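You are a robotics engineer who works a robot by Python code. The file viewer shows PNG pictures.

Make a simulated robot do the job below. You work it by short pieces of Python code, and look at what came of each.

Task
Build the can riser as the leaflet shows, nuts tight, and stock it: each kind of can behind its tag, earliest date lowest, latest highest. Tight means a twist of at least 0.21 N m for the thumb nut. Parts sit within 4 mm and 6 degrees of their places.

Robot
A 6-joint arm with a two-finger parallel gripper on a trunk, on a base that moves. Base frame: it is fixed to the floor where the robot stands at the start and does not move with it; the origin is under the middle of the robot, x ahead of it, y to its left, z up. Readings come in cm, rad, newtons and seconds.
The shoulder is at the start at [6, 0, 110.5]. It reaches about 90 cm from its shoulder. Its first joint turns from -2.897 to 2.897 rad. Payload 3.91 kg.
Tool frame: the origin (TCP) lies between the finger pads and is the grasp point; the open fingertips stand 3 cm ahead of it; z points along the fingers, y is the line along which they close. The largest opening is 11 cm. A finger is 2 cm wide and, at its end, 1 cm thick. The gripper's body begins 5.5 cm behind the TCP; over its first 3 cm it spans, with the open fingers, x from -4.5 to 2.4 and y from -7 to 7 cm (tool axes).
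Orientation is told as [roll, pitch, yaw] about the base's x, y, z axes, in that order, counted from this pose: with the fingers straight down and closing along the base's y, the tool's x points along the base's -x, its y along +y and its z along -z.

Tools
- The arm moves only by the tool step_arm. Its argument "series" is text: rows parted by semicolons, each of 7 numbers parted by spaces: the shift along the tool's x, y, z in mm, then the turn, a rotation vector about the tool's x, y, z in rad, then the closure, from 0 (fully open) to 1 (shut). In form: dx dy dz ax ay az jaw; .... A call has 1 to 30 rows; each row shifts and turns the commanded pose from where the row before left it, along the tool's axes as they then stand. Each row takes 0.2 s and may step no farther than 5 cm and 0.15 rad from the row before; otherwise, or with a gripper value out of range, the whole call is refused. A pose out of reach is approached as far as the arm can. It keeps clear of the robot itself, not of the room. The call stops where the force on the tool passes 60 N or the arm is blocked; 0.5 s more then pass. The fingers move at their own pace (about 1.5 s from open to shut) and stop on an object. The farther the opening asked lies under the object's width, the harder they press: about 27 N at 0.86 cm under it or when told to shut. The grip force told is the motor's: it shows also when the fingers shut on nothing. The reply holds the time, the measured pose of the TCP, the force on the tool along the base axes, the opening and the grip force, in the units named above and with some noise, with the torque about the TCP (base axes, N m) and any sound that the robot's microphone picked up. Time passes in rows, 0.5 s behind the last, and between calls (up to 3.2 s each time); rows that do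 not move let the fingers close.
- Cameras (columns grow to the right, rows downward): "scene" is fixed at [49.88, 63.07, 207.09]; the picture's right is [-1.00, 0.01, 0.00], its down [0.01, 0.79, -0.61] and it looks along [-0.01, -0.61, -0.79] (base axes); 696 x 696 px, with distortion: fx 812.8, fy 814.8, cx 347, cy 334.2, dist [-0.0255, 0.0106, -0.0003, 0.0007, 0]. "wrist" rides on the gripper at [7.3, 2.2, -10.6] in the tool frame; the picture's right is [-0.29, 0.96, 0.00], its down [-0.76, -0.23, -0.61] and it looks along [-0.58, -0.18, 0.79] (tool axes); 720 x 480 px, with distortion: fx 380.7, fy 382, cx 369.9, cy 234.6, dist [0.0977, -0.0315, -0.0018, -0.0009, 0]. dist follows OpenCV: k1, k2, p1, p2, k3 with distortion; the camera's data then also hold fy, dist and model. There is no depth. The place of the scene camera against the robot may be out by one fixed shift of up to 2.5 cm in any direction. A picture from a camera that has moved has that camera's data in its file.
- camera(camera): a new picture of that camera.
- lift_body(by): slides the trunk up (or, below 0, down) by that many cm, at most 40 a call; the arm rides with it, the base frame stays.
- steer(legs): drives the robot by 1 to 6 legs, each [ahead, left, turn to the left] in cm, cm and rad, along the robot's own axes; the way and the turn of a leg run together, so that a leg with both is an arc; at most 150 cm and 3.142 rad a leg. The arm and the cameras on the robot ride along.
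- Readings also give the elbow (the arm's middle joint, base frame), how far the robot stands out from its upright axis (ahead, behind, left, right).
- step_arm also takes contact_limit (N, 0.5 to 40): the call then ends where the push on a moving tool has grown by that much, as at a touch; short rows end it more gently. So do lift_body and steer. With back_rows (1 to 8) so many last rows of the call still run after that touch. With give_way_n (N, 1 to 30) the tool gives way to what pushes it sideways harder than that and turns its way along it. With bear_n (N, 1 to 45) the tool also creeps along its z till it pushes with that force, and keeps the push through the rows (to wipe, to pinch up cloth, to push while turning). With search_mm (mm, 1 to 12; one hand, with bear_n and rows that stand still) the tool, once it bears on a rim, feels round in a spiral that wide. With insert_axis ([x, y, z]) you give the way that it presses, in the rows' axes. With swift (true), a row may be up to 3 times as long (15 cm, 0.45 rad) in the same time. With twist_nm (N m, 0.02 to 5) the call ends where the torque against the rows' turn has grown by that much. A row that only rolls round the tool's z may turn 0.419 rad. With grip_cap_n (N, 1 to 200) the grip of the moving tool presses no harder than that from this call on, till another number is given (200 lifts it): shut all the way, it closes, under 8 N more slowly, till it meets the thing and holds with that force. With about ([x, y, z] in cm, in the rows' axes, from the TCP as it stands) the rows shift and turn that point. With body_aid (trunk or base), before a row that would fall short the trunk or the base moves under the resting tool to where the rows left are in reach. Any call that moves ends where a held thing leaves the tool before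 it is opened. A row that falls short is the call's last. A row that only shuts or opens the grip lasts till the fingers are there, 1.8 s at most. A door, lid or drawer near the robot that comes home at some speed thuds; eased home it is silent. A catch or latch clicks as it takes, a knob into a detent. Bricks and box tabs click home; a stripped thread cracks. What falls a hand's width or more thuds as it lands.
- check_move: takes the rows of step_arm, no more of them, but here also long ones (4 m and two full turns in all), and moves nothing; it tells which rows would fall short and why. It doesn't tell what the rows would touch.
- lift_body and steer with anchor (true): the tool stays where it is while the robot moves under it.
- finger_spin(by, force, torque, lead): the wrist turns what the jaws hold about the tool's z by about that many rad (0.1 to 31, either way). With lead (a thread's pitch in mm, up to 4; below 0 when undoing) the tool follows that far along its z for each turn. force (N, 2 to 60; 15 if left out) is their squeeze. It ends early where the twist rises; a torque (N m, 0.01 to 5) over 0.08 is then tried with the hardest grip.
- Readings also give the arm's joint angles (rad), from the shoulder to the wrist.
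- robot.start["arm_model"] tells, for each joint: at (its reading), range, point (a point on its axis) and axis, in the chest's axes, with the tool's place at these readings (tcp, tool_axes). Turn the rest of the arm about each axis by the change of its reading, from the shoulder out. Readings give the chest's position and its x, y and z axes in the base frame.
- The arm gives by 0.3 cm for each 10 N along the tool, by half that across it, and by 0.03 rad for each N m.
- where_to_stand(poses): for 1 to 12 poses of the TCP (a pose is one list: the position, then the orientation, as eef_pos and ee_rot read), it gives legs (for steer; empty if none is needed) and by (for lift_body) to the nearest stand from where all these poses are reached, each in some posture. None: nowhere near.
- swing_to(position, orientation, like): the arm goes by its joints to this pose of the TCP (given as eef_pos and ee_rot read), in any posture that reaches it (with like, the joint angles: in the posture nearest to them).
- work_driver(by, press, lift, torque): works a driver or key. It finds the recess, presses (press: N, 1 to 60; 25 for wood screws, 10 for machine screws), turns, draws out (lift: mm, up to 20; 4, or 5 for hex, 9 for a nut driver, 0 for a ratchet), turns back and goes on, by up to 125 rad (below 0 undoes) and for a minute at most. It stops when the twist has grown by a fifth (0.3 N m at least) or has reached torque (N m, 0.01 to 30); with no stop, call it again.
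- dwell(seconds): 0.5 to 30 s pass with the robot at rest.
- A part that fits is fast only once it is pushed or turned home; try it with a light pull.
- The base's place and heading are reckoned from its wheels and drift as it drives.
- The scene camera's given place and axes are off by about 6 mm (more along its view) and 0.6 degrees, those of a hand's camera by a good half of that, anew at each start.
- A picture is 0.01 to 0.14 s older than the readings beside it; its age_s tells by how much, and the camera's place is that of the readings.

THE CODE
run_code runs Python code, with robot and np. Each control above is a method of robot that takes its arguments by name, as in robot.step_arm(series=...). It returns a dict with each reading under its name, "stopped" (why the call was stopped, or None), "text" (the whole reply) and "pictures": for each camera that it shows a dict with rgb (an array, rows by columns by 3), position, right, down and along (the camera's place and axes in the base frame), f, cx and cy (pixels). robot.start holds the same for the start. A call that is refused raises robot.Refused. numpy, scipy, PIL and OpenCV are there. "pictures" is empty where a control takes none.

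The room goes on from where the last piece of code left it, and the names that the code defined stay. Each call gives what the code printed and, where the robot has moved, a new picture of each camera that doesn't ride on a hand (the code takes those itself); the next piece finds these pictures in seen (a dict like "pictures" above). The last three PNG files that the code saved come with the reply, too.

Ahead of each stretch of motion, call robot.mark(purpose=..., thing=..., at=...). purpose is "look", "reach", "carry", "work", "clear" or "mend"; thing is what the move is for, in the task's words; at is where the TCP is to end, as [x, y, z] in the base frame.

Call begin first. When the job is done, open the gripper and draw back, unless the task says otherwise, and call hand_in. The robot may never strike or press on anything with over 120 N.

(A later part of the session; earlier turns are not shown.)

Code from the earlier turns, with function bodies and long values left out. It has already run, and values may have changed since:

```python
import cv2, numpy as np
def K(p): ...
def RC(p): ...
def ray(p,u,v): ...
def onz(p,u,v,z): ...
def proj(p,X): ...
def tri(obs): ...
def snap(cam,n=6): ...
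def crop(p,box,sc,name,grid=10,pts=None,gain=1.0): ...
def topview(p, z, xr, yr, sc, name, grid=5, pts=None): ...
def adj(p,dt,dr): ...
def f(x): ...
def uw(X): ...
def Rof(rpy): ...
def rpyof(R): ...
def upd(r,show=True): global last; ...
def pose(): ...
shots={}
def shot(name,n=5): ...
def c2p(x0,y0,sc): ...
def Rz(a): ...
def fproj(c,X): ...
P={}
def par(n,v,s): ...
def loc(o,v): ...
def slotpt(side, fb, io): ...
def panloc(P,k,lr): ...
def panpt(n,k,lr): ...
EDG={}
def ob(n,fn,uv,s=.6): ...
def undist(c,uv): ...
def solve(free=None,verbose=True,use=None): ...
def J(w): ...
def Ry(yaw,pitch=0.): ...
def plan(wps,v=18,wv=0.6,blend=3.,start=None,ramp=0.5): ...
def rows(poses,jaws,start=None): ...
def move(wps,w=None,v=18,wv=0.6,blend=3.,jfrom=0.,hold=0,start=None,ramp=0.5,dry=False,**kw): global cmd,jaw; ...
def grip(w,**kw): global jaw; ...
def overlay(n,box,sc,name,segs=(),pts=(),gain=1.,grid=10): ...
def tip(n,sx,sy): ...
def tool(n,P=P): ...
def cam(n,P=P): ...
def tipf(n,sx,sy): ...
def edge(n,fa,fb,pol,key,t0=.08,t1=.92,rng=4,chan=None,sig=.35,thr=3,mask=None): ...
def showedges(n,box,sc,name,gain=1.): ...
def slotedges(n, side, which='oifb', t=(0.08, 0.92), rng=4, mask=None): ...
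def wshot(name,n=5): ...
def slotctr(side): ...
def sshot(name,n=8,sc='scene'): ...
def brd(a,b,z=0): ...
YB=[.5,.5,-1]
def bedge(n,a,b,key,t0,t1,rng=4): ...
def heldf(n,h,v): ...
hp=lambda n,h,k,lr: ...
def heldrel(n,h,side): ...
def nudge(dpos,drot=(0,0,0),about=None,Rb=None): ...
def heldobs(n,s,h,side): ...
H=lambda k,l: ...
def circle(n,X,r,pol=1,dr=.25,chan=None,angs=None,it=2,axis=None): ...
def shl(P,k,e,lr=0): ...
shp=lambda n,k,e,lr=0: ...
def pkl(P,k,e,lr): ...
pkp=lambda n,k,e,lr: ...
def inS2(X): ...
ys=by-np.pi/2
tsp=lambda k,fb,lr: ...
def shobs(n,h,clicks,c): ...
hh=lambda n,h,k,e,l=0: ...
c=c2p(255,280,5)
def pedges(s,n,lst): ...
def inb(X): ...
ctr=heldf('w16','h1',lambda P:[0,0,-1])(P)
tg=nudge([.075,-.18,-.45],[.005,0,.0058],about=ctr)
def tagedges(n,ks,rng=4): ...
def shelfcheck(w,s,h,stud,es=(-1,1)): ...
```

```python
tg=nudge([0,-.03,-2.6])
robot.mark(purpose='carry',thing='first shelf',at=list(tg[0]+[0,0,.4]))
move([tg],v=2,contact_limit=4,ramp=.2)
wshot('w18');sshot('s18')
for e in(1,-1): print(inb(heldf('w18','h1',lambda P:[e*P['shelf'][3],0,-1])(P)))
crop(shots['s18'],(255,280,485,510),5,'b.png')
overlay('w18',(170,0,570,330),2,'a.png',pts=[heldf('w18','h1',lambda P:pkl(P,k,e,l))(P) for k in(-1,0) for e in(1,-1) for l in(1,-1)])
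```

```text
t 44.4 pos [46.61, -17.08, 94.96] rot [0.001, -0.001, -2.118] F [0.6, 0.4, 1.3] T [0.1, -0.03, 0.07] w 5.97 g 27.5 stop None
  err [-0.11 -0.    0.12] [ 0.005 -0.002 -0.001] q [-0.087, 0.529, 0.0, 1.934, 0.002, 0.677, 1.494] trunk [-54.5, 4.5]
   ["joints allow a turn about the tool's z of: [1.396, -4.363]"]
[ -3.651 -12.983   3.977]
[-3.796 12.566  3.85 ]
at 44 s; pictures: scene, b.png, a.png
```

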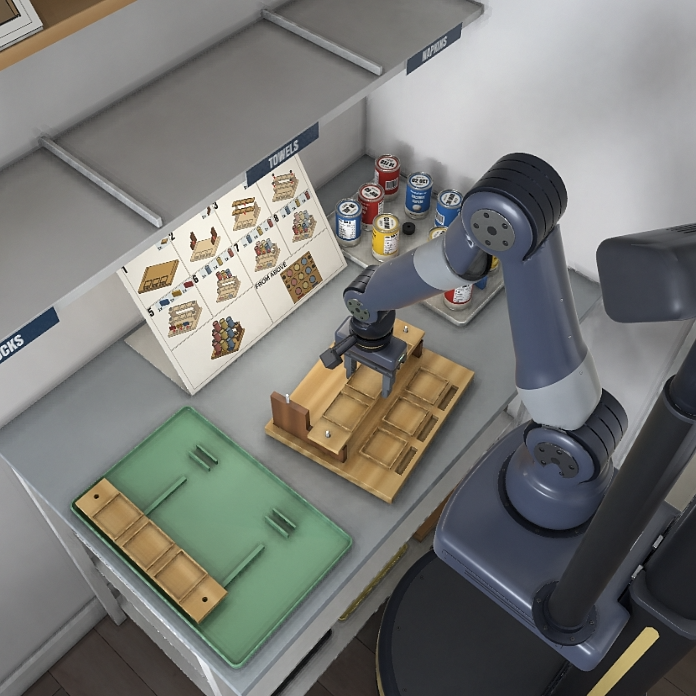

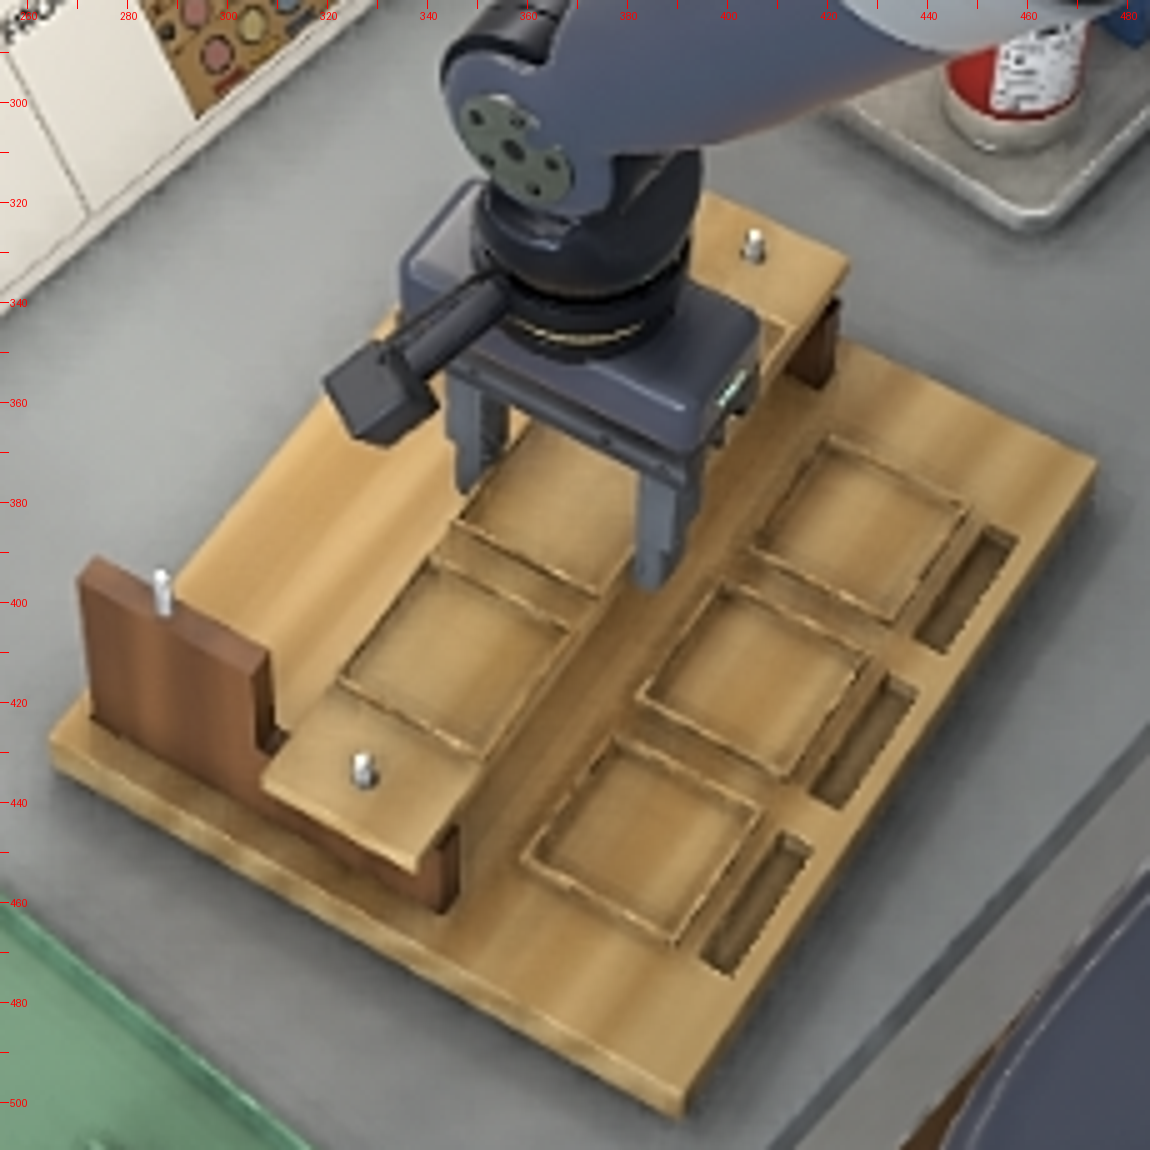

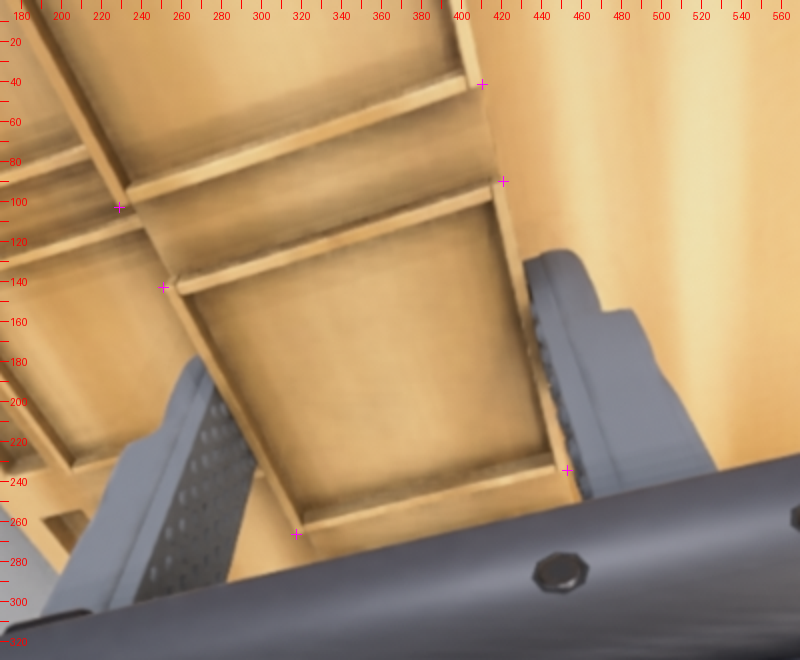

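```python
p,R=pose()
robot.mark(purpose='clear',thing='first shelf',at=list(p+[0,0,7]))
grip(6.8)
y2=P['s2p'][3];g2=np.r_[P['s2p'][:2],87.4+3.05]
robot.mark(purpose='reach',thing='second shelf',at=list(g2))
p,R=pose()
move([(p+[0,0,3],R),(p+[2,1.5,8.5],Ry(ys+.12)),(g2+[-8,-5,11],Ry(y2-.15)),(g2+[0,0,3.5],Ry(y2))],v=18,wv=.7,blend=3)
wshot('w19');sshot('s19')
overlay('w19',(190,0,530,300),4,'a.png',pts=[pkp('s2p',k,e,l)(P) for k in(-1,0,1) for e in(1,-1) for l in(1,-1)])
```

```text
t 45.1 pos [46.54, -17.05, 94.81] rot [0.0, -0.001, -2.118] F [-0.5, 0.4, 0.4] T [-0.01, 0.0, 0.04] w 6.77 g 0.2 stop None
t 49.5 pos [80.91, 11.07, 94.07] rot [0.0, 0.0, -0.701] F [-0.1, 0.5, -0.4] T [0.01, 0.01, -0.01] w 6.77 g 0.1 stop None
  err [0.12 0.04 0.12] [ 0.  0. -0.] q [-0.834, 1.147, 0.0, 0.749, 0.002, 1.246, 0.824] trunk [-54.5, 4.5]
   ["joints allow a turn about the tool's z of: [2.094, -3.84]"]
at 50 s; pictures: scene, a.png
```

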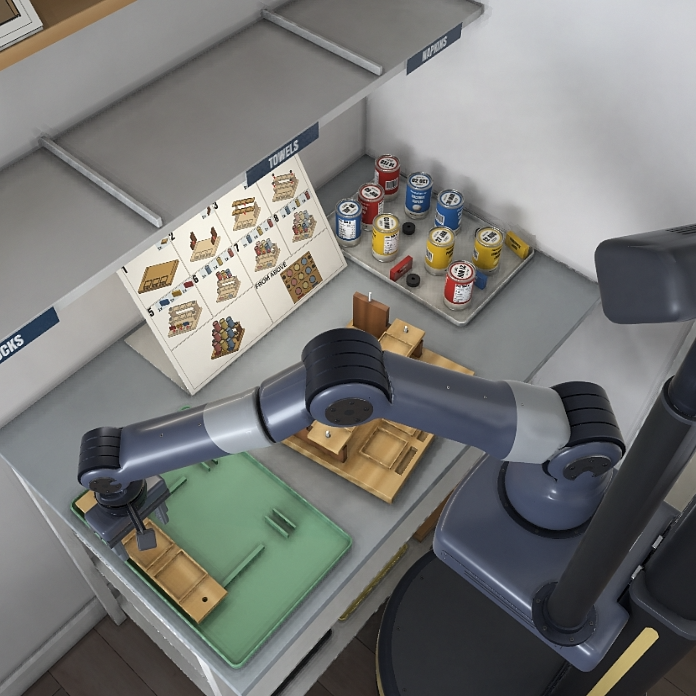

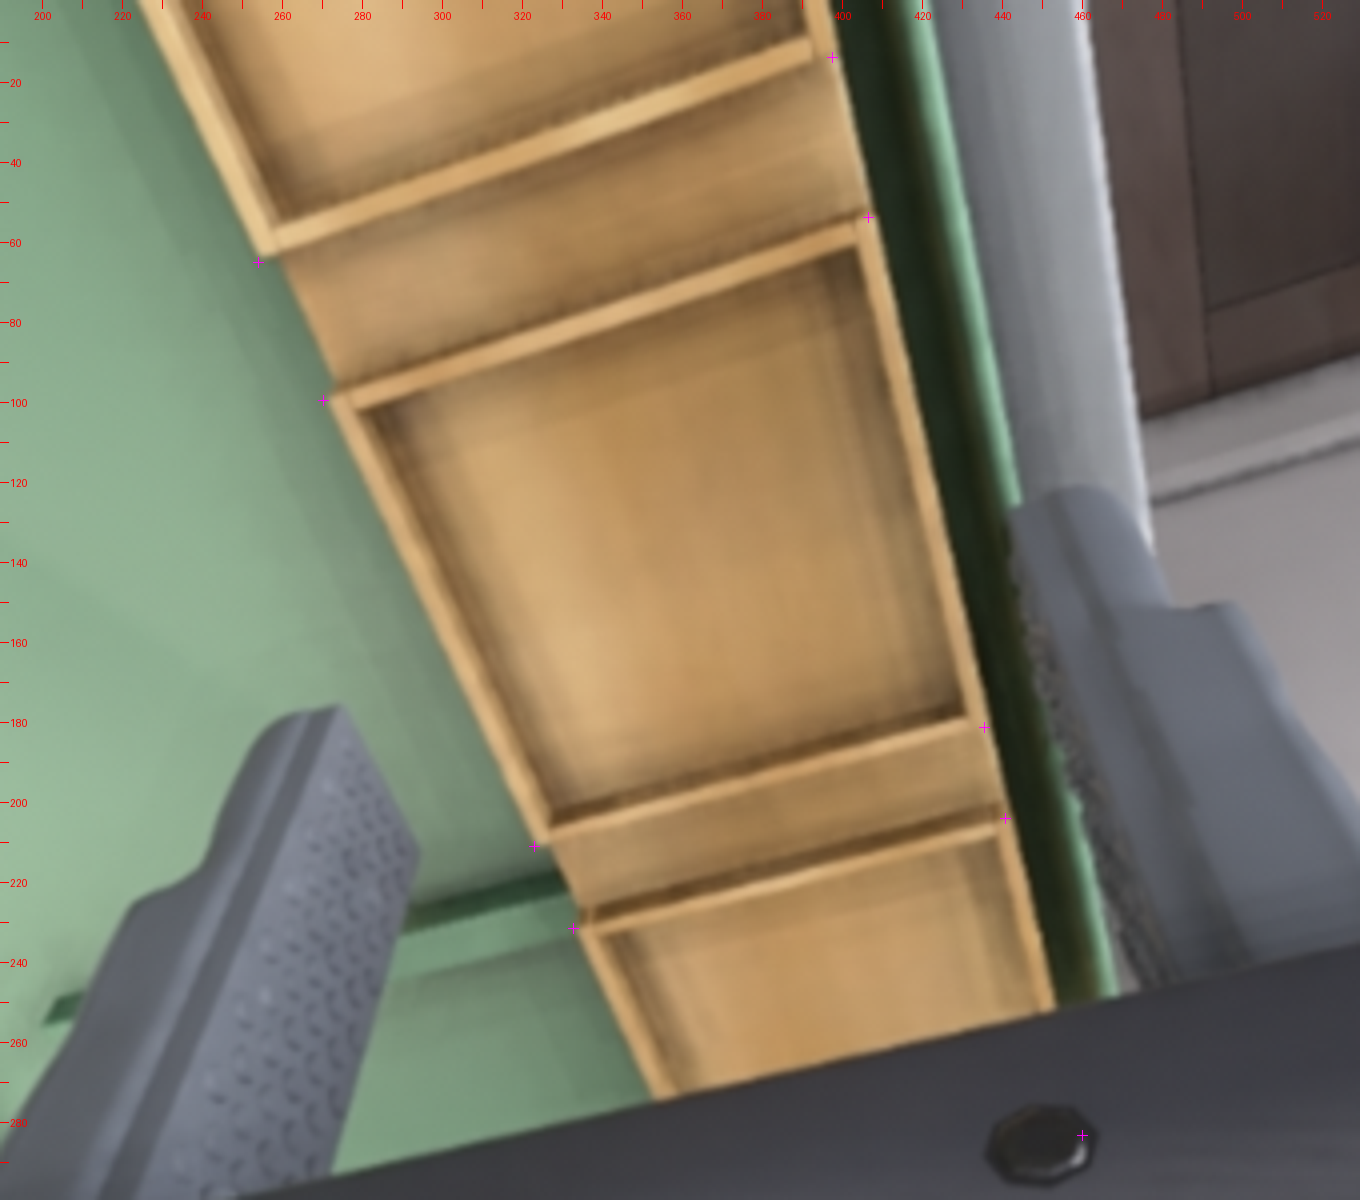

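```python
c=c2p(190,0,4)
for a,xy in [((-1,1,-1),(263,258)),((-1,1,1),(836,53)),((0,-1,-1),(329,399)),((0,-1,1),(873,214)),((0,1,-1),(538,846)),((0,1,1),(987,724)),((1,-1,-1),(578,928)),((1,-1,1),(1010,818))]: ob('w19',pkp('s2p',*a),c(*xy),.6)
solve(free=['n_w19','s2p'],verbose=False)
for z in (87.0,87.4): print(z,[inS2(onz(cam('w19'),*c(*xy),z)).round(2).tolist() for xy in ((925,20),(1003,450),(1109,985))])
y2=P['s2p'][3];g2=np.r_[P['s2p'][:2],90.3]-P['n_w19'][:3]
robot.mark(purpose='reach',thing='second shelf',at=list(g2))
r=move([(g2+[0,0,2.2],Ry(y2)),(g2,Ry(y2))],v=2.5,contact_limit=4,ramp=.2,blend=.5)
if r['stopped'] is None:
    grip(0)
wshot('w20')
overlay('w20',(215,20,475,290),4,'a.png',pts=[pkp('s2p',k,e,l)(P) for k in(-1,0) for e in(1,-1) for l in(1,-1)])
```

```text
{'s0': 0.42, 'w1': 0.52, 'w0': 0.5, 'w2': 0.37, 'w3': 0.45, 'w5': 0.48, 'w9': 0.54, 'w10': 0.61, 'w11': 0.61, 'w13': 0.35, 'w14': 0.24, 's16': 0.32, 'w16': 0.49, 's11': 0.39, 's12': 0.08, 's17': 0.09, 'w19': 0.28, 'w1e': 0.14, 's0e': 0.13, 'w2e': 0.09, 'w3e': 0.12, 'w0e': 0.13, 'w5e': 0.39, 's5e': 0.16, 'w6e': 0.07, 'w9e': 0.12, 'w11e': 0.32, 's11e': 0.17, 'w16e': 0.1, 's16e': 0.12, 'w17e': 0.1}
87.0 [[-4.2, 3.91, -0.77], [0.2, 3.88, -0.77], [8.68, 3.86, -0.77]]
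87.4 [[-4.27, 3.88, -0.37], [0.04, 3.85, -0.37], [8.33, 3.83, -0.37]]
t 51.7 pos [80.65, 10.92, 90.38] rot [0.0, 0.0, -0.701] F [-0.2, 1.0, -0.4] T [0.0, -0.01, 0.0] w 6.77 g 0.0 stop None
  err [-0.08 -0.14  0.03] [ 0.  0. -0.] q [-0.834, 1.194, 0.0, 0.773, 0.002, 1.175, 0.824] trunk [-54.5, 4.5]
   ["joints allow a turn about the tool's z of: [2.094, -3.84]"]
t 52.7 pos [80.72, 11.05, 90.53] rot [0.002, -0.003, -0.701] F [-0.2, -1.0, -0.4] T [0.02, -0.06, -0.02] w 5.96 g 26.8 stop None
at 53 s; pictures: scene, a.png
```

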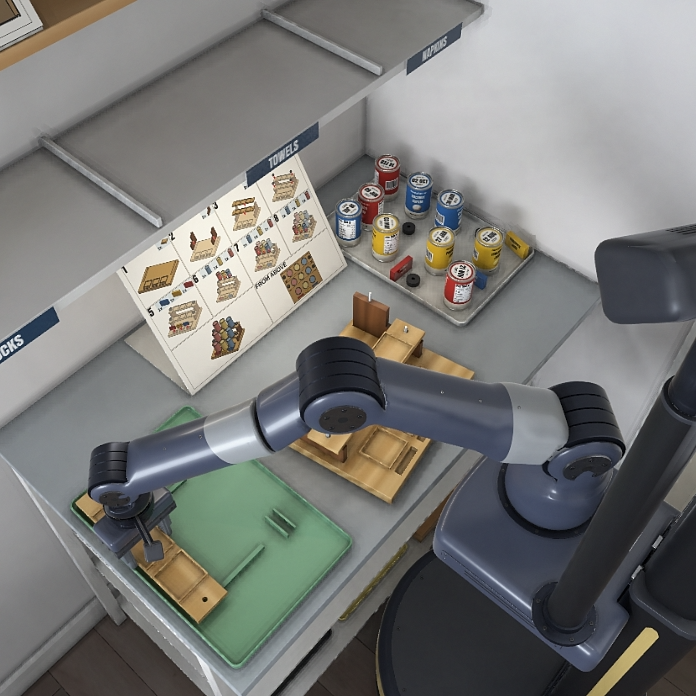

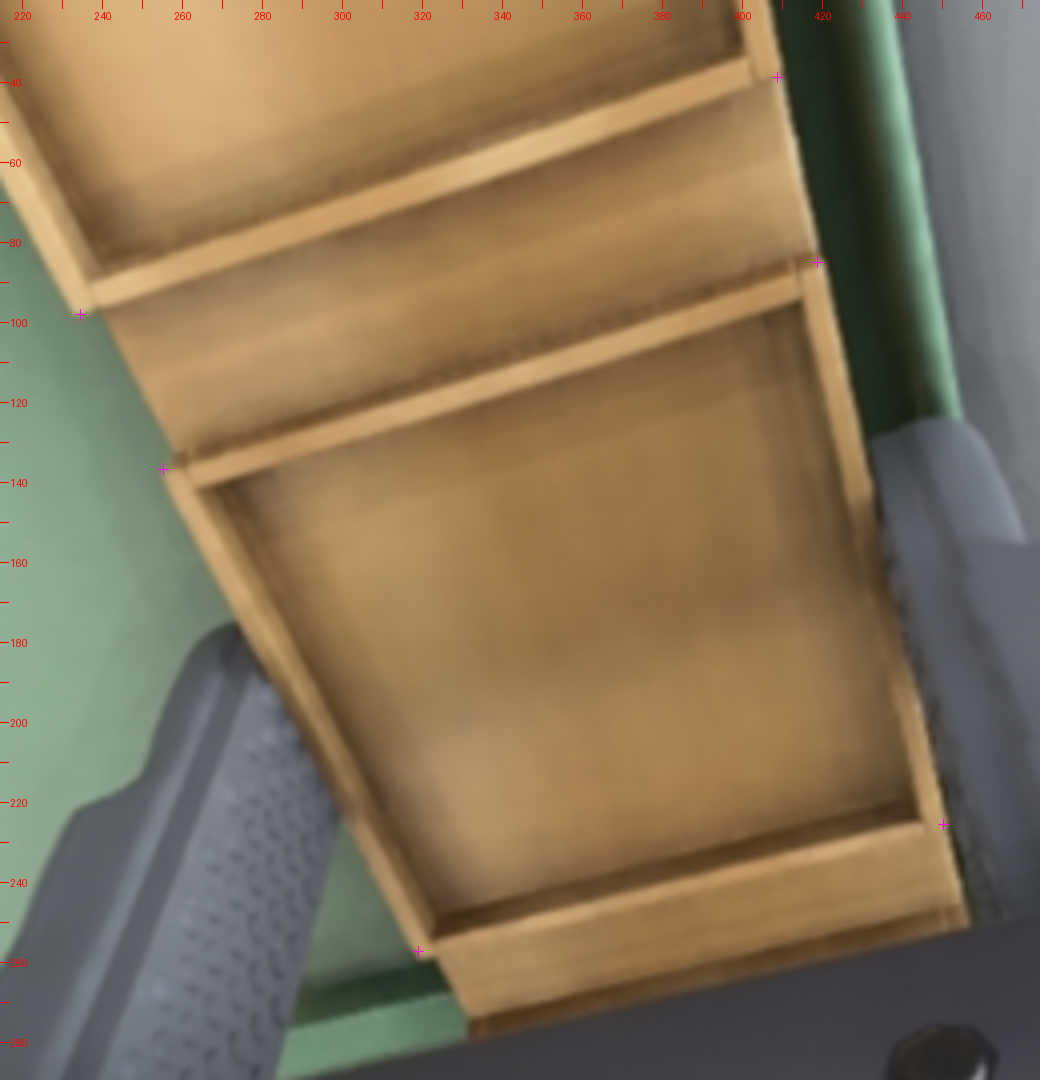

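```python
p,R=pose()
upc=(panpt('rA','s2',0)(P)+panpt('rB','s2',0)(P))/2;h=upc+[0,0,3.65+.6];print(h)
robot.mark(purpose='carry',thing='second shelf',at=list(h-[0,0,2.5]))
up=np.r_[p[:2],104.2]+[-4,-2.5,0]
over=np.r_[h[:2],104.4]
move([(p+[0,0,3],R),(up,Ry(y2-.15)),(over,Ry(ys)),(h,Ry(ys))],v=15,wv=.6,blend=2.5)
wshot('w21');sshot('s21')
overlay('w21',(0,0,720,480),2,'a.png',grid=0)
crop(shots['s21'],(245,250,475,480),5,'b.png')
crop(shots['w21'],(215,20,475,290),4,'c.png')
```

```text
[ 53.211 -20.959 102.696]
t 57.9 pos [53.18, -20.91, 102.38] rot [-0.005, 0.005, -2.124] F [0.2, -0.5, -1.7] T [-0.01, 0.0, -0.04] w 5.96 g 26.9 stop None
  err [-0.03  0.05 -0.32] [ 0.007  0.002 -0.001] q [-0.101, 0.524, 0.0, 1.613, 0.005, 1.009, 1.511] trunk [-54.5, 4.5]
   ["joints allow a turn about the tool's z of: [1.396, -4.538]"]
at 58 s; pictures: scene, a.png, b.png, c.png
```

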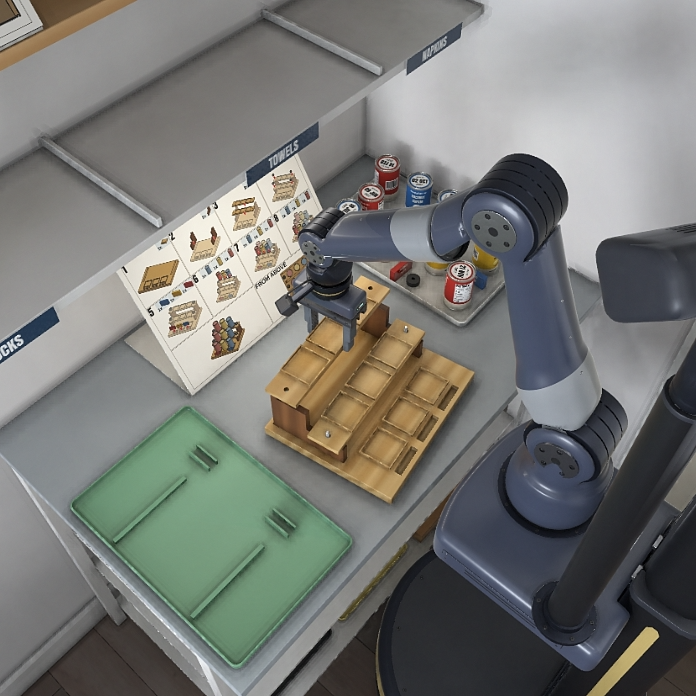

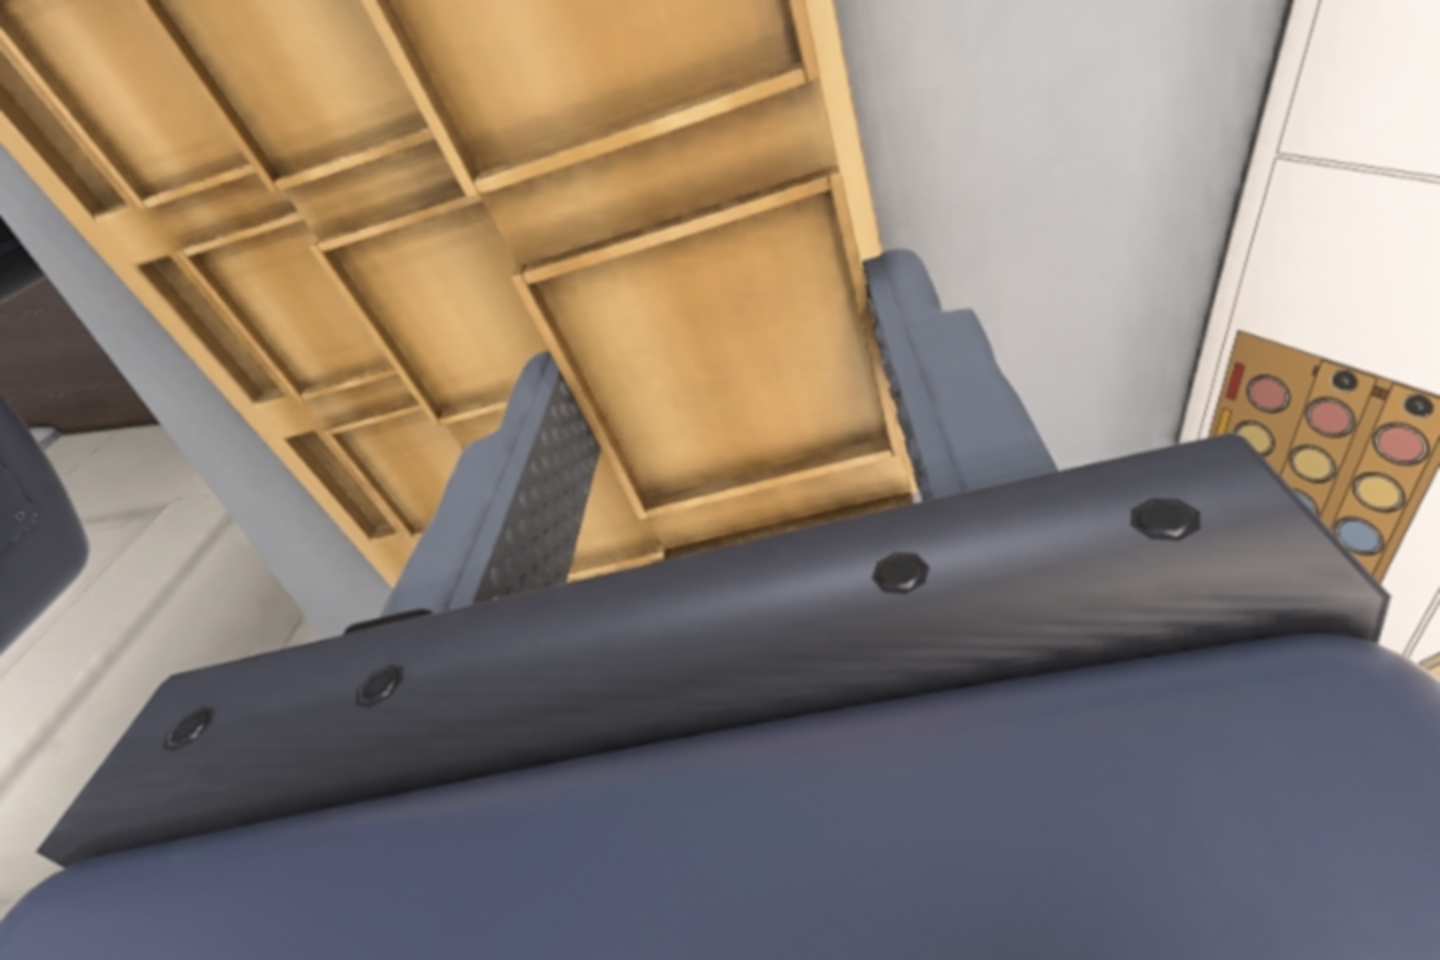

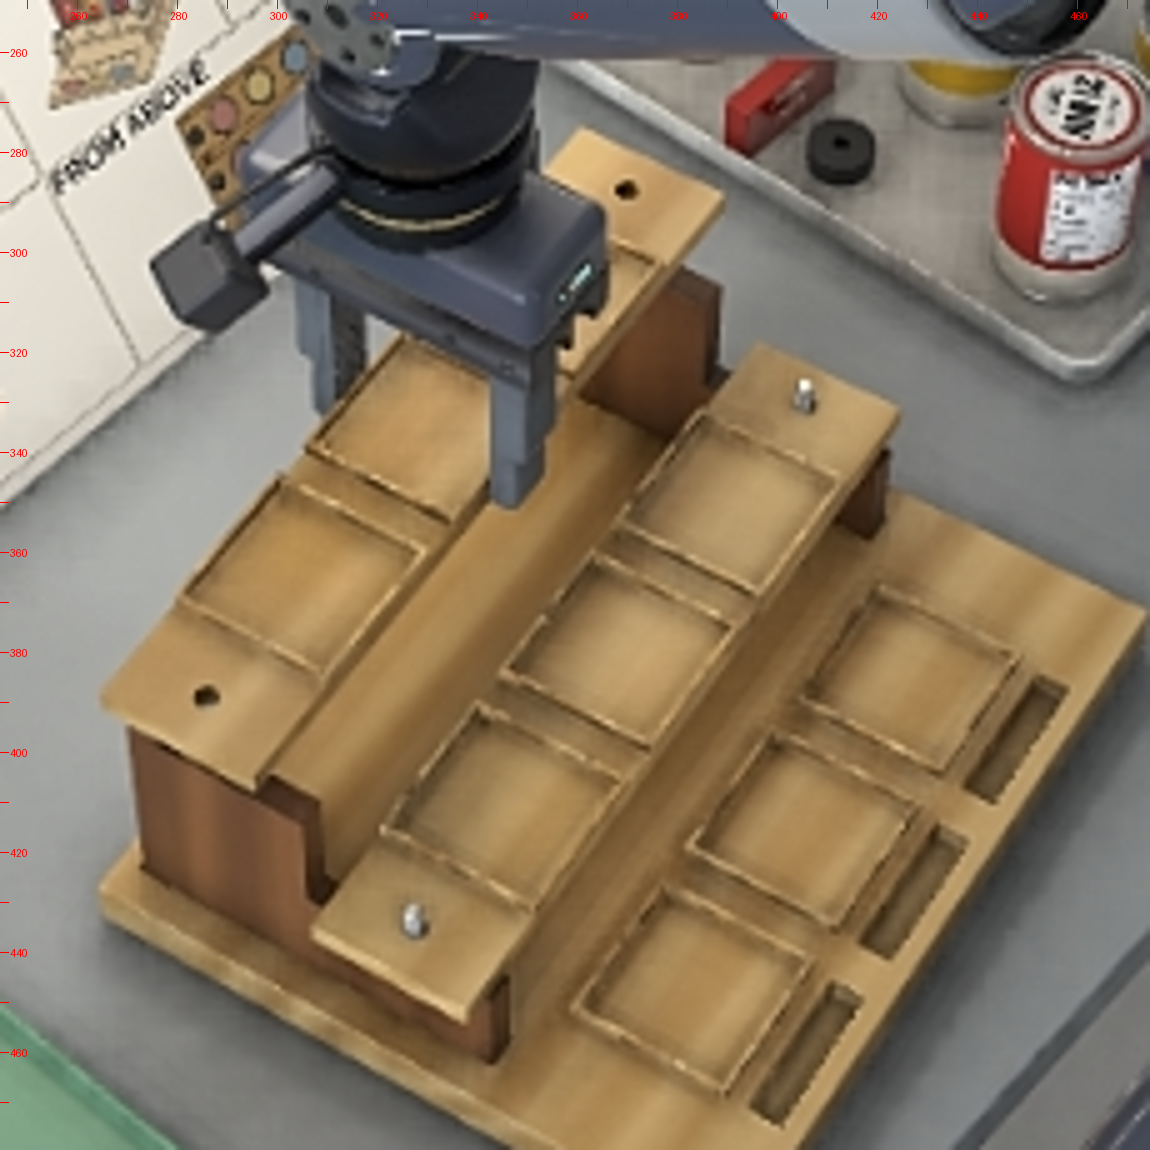

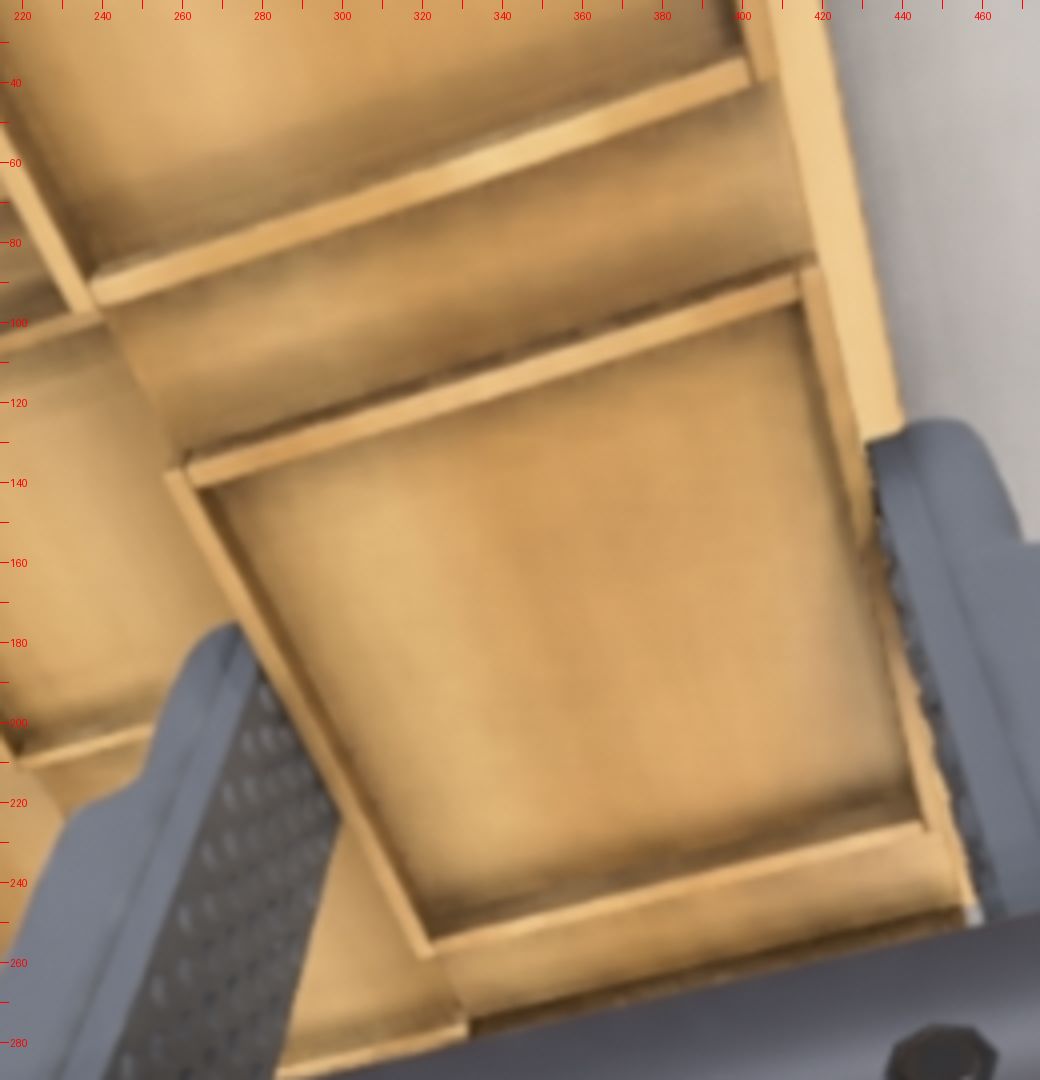

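```python
par('h2',[0,0,2.6,0,0,0],[.3,.1,.3,.015,.015,.008])
shobs('w21','h2',[((-1,1,-1),(78,318)),((-1,1,1),(778,77)),((0,-1,-1),(162,474)),((0,-1,1),(819,265)),((0,1,-1),(420,959)),((0,1,1),(946,827))],c2p(215,20,4))
par('rA2',P['rA'],[.08,.08,.03,.005]);par('rB2',P['rB'],[.08,.08,.03,.005])
print(pedges('s19','rA2',[(('bb',1),('hb',1),.45,.9,YB),(('hf',-1),('hb',-1),.05,.35,YB),(('hf',-1),('hb',-1),.7,.95,YB),(('lb',-1),('hf',-1),.2,.9,YB),(('hb',1),('hb',-1),.2,.8,YB)]))
print(pedges('s18','rB2',[(('bb',1),('hb',1),.2,.9,None),(('hf',-1),('hb',-1),.05,.4,None),(('hb',1),('hb',-1),.2,.8,YB),(('lb',-1),('hf',-1),.3,.9,None)]))
print(pedges('s21','rB2',[(('bb',1),('hb',1),.2,.7,None),(('bf',-1),('lf',-1),.35,.7,None)]))
c=c2p(245,250,5)
ob('s21',panpt('rB2','s1',0),c(413,911),.5);ob('s21',panpt('rA2','s1',0),c(805,386),.5)
print(tagedges('w21',(-1,0,1),rng=5),bedge('w21',(1,1),(1,-1),'back',.25,.5,rng=6),bedge('w21',(-1,1),(-1,-1),'front',.3,.8,rng=6))
solve(free=['n_w21','h2','rA2','rB2'],verbose=False)
for e in(-1,1):
    X,r,_=circle('s21',hh('w21','h2','h',e)(P),.38);ob('s21',hh('w21','h2','h',e),fproj(cam('s21'),X)[0],.2);print(inb(X)-inb(hh('w21','h2','h',e)(P)),r)
solve(free=['n_w21','h2','rA2','rB2'],verbose=False)
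print(P['h2'],P['n_w21'])
for n,e in(('rA2',1),('rB2',-1)): print(n,'stud',inb(panpt(n,'s1',0)(P)),inb(panpt(n,'s2',0)(P)),'hole bottom',inb(heldf('w21','h2',lambda P:[e*P['shelf'][3],0,-1])(P)))
overlay('s19',(340,280,420,345),12,'a.png',pts=[panpt('rA2',k,l)(P) for k,l in(('s2',0),('s1',0),('hb',1),('hb',-1),('hf',1),('hf',-1))])
overlay('s18',(260,380,340,445),12,'b.png',pts=[panpt('rB2',k,l)(P) for k,l in(('s2',0),('s1',0),('hb',1),('hb',-1),('hf',1),('hf',-1))])
```

```text
[3, 3, 3, 2, 3]
[4, 3, 3, 3]
[3, 3]
[10, 3, 14, 3, 10, 0] 10 24
{'s0': 0.42, 'w1': 0.52, 'w0': 0.5, 'w2': 0.37, 'w3': 0.45, 'w5': 0.48, 'w9': 0.54, 'w10': 0.61, 'w11': 0.61, 'w13': 0.35, 'w14': 0.24, 's16': 0.32, 'w16': 0.49, 's11': 0.39, 's12': 0.08, 's17': 0.09, 'w19': 0.28, 'w21': 0.15, 's21': 0.23, 'w1e': 0.14, 's0e': 0.13, 'w2e': 0.09, 'w3e': 0.12, 'w0e': 0.13, 'w5e': 0.39, 's5e': 0.16, 'w6e': 0.07, 'w9e': 0.12, 'w11e': 0.32, 's11e': 0.17, 'w16e': 0.1, 's16e': 0.12, 'w17e': 0.1, 's19e': 0.22, 's18e': 0.14, 's21e': 0.1, 'w21e': 0.2}
[ 0.138 -0.076  0.   ] 0.390984333341591
[ 0.033 -0.026  0.   ] 0.3819961439580113
{'s0': 0.42, 'w1': 0.52, 'w0': 0.5, 'w2': 0.37, 'w3': 0.45, 'w5': 0.48, 'w9': 0.54, 'w10': 0.61, 'w11': 0.61, 'w13': 0.35, 'w14': 0.24, 's16': 0.32, 'w16': 0.49, 's11': 0.39, 's12': 0.08, 's17': 0.09, 'w19': 0.28, 'w21': 0.36, 's21': 0.2, 'w1e': 0.14, 's0e': 0.13, 'w2e': 0.09, 'w3e': 0.12, 'w0e': 0.13, 'w5e': 0.39, 's5e': 0.16, 'w6e': 0.07, 'w9e': 0.12, 'w11e': 0.32, 's11e': 0.17, 'w16e': 0.1, 's16e': 0.12, 'w17e': 0.1, 's19e': 0.22, 's18e': 0.14, 's21e': 0.1, 'w21e': 0.21}
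[-0.021 -0.019  2.553  0.003  0.003 -0.002] [ 0.099 -0.144 -0.023  0.001  0.    -0.001]
rA2 stud [ -3.636 -12.696   6.036] [  3.936 -12.714  10.463] hole bottom [  3.949 -12.772  10.734]
rB2 stud [-3.749 12.818  6.082] [ 3.822 12.834 10.509] hole bottom [ 3.96  12.777 10.958]
at 58 s; pictures: a.png, b.png
```

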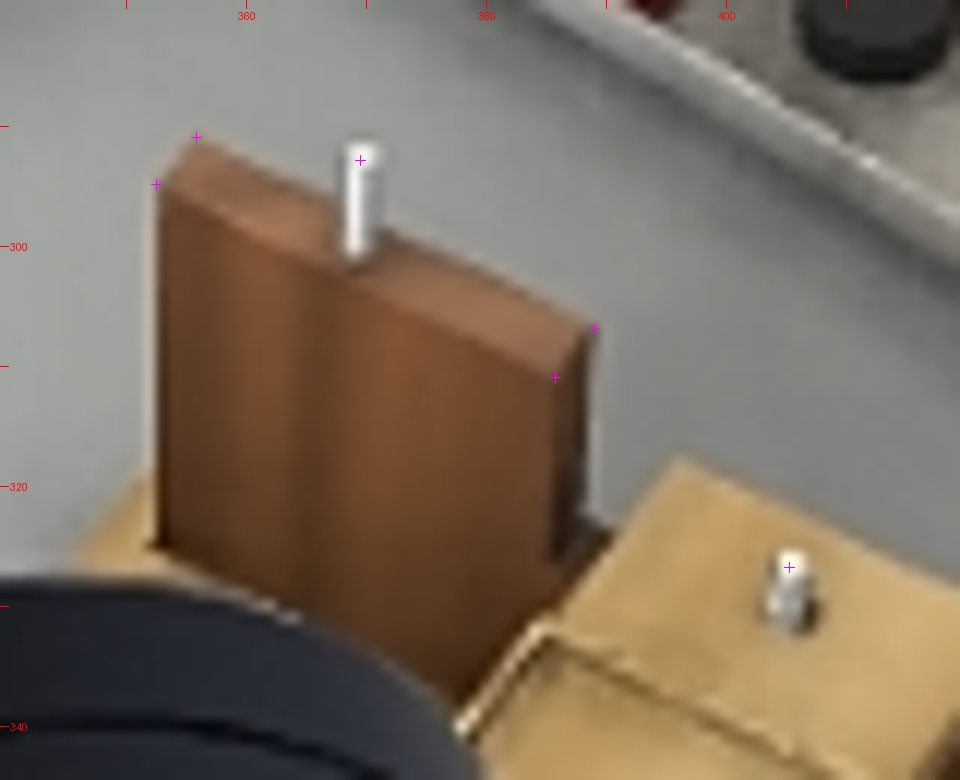

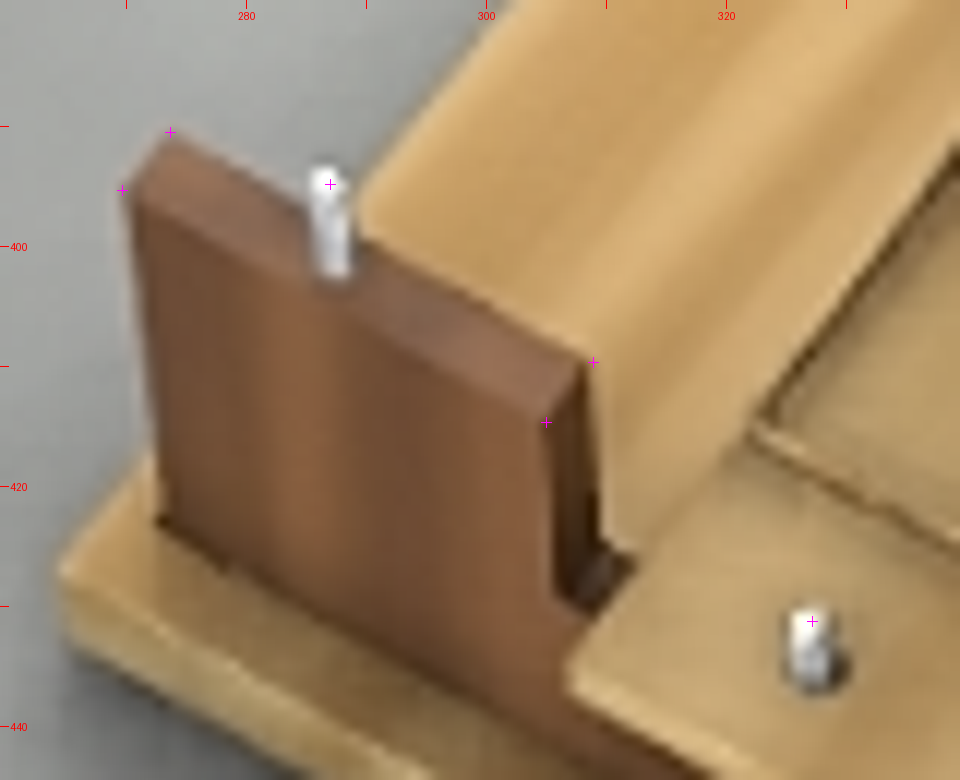

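```python
ctr=heldf('w21','h2',lambda P:[0,0,-1])(P)
t1=nudge([-.06,.05,-.15],[-.002,0,.003],about=ctr);t2=nudge([-.06,.05,-2.65],[-.002,0,.003],about=ctr)
robot.mark(purpose='carry',thing='second shelf',at=list(t2[0]+[0,0,.3]))
move([t1,t2],v=1.8,contact_limit=4,ramp=.3,blend=.1)
wshot('w22');sshot('s22')
for e in(1,-1): print(inb(heldf('w22','h2',lambda P:[e*P['shelf'][3],0,-1])(P)))
crop(shots['s22'],(245,250,475,480),5,'b.png')
```

```text
t 59.9 pos [53.29, -20.99, 100.91] rot [-0.002, 0.011, -2.125] F [-0.1, 0.2, -1.5] T [-0.01, -0.01, -0.01] w 5.96 g 27.0 stop stopped in row 7: the force on the tool changed by as much as was asked; the commanded pose now lies on the row's line, as far along as the tool got
  err [ 0.13 -0.16  1.18] [ 0.005 -0.007 -0.004] q [-0.099, 0.546, 0.0, 1.632, 0.014, 0.963, 1.504] trunk [-54.5, 4.5]
   ["joints allow a turn about the tool's z of: [1.396, -4.538]", "stopped in row 7: the force on the tool changed by as much as was asked; the commanded pose now lies on the row's line, as far along as the tool got"]
[  3.995 -12.733   9.158]
[ 3.999 12.814  9.526]
at 60 s; pictures: scene, b.png
```

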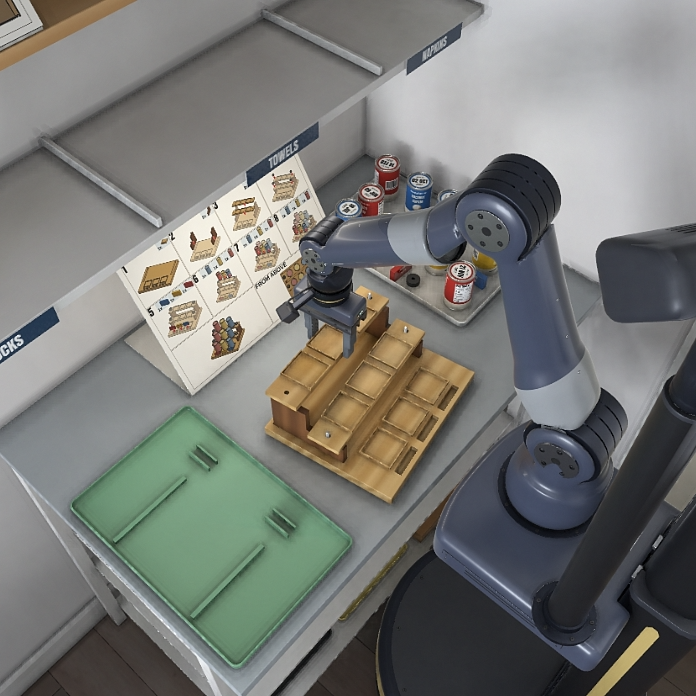

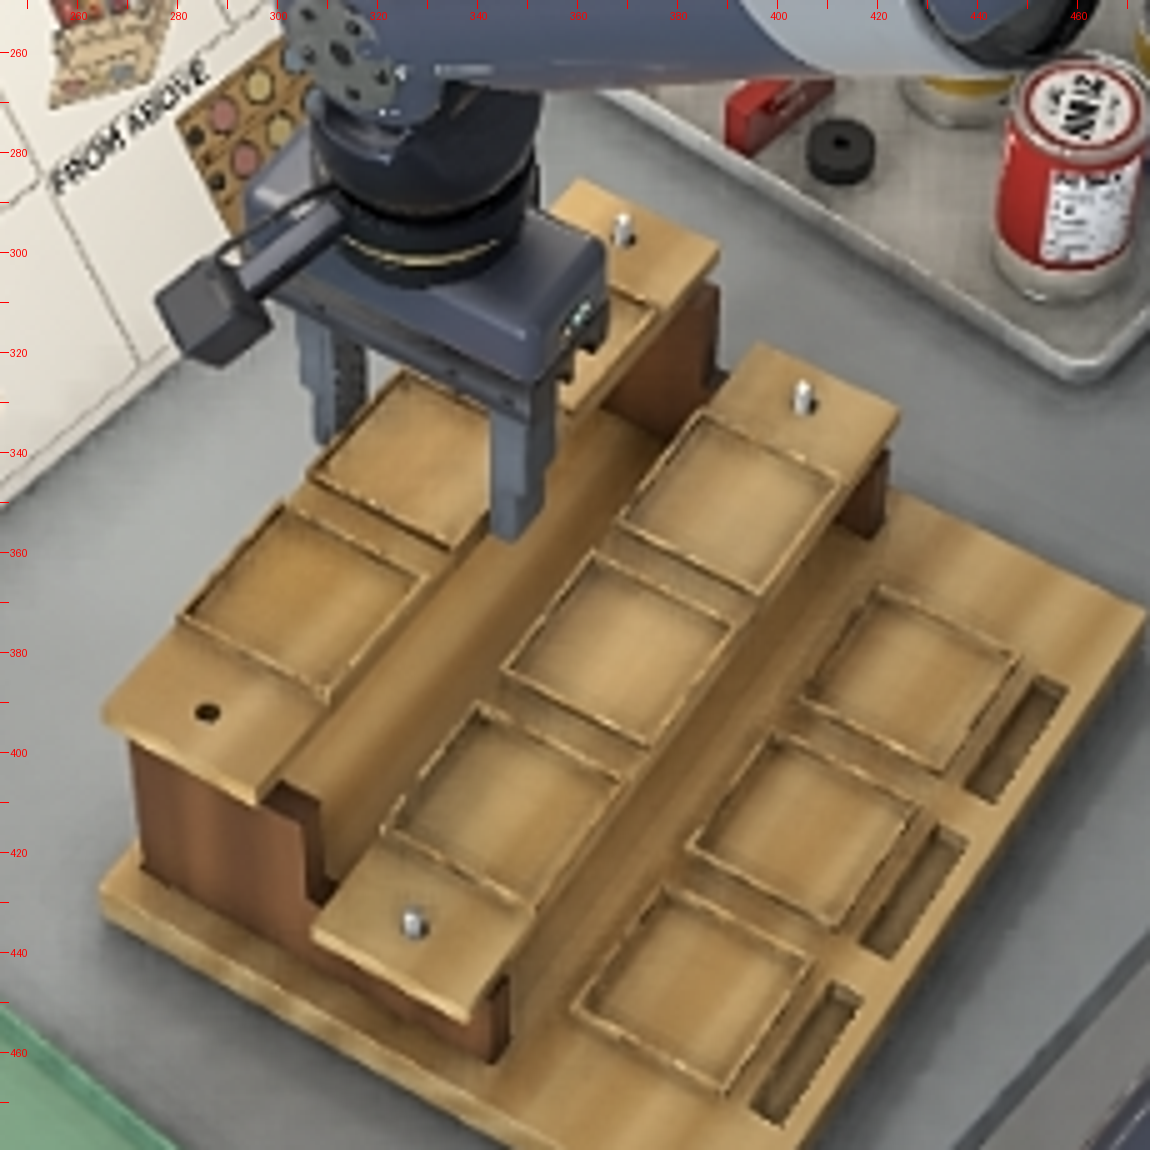

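```python
crop(shots['w22'],(215,20,475,290),4,'c.png')
for z in (11.3,11.5,11.7):
    X0=onz(cam('s22'),*c2p(245,250,5)(207,712),P['board'][2]+z);X,r,_=circle('s22',X0,.38);print(z,inb(X),r)
crop(shots['s22'],(260,375,340,445),12,'b.png')
```

```text
11.3 [ 3.896 12.894 11.3  ] 0.37220725093405616
11.5 [ 3.808 13.002 11.5  ] 0.36988247337382985
11.7 [ 3.72  13.108 11.7  ] 0.37010372070504427
at 60 s; pictures: c.png, b.png
```

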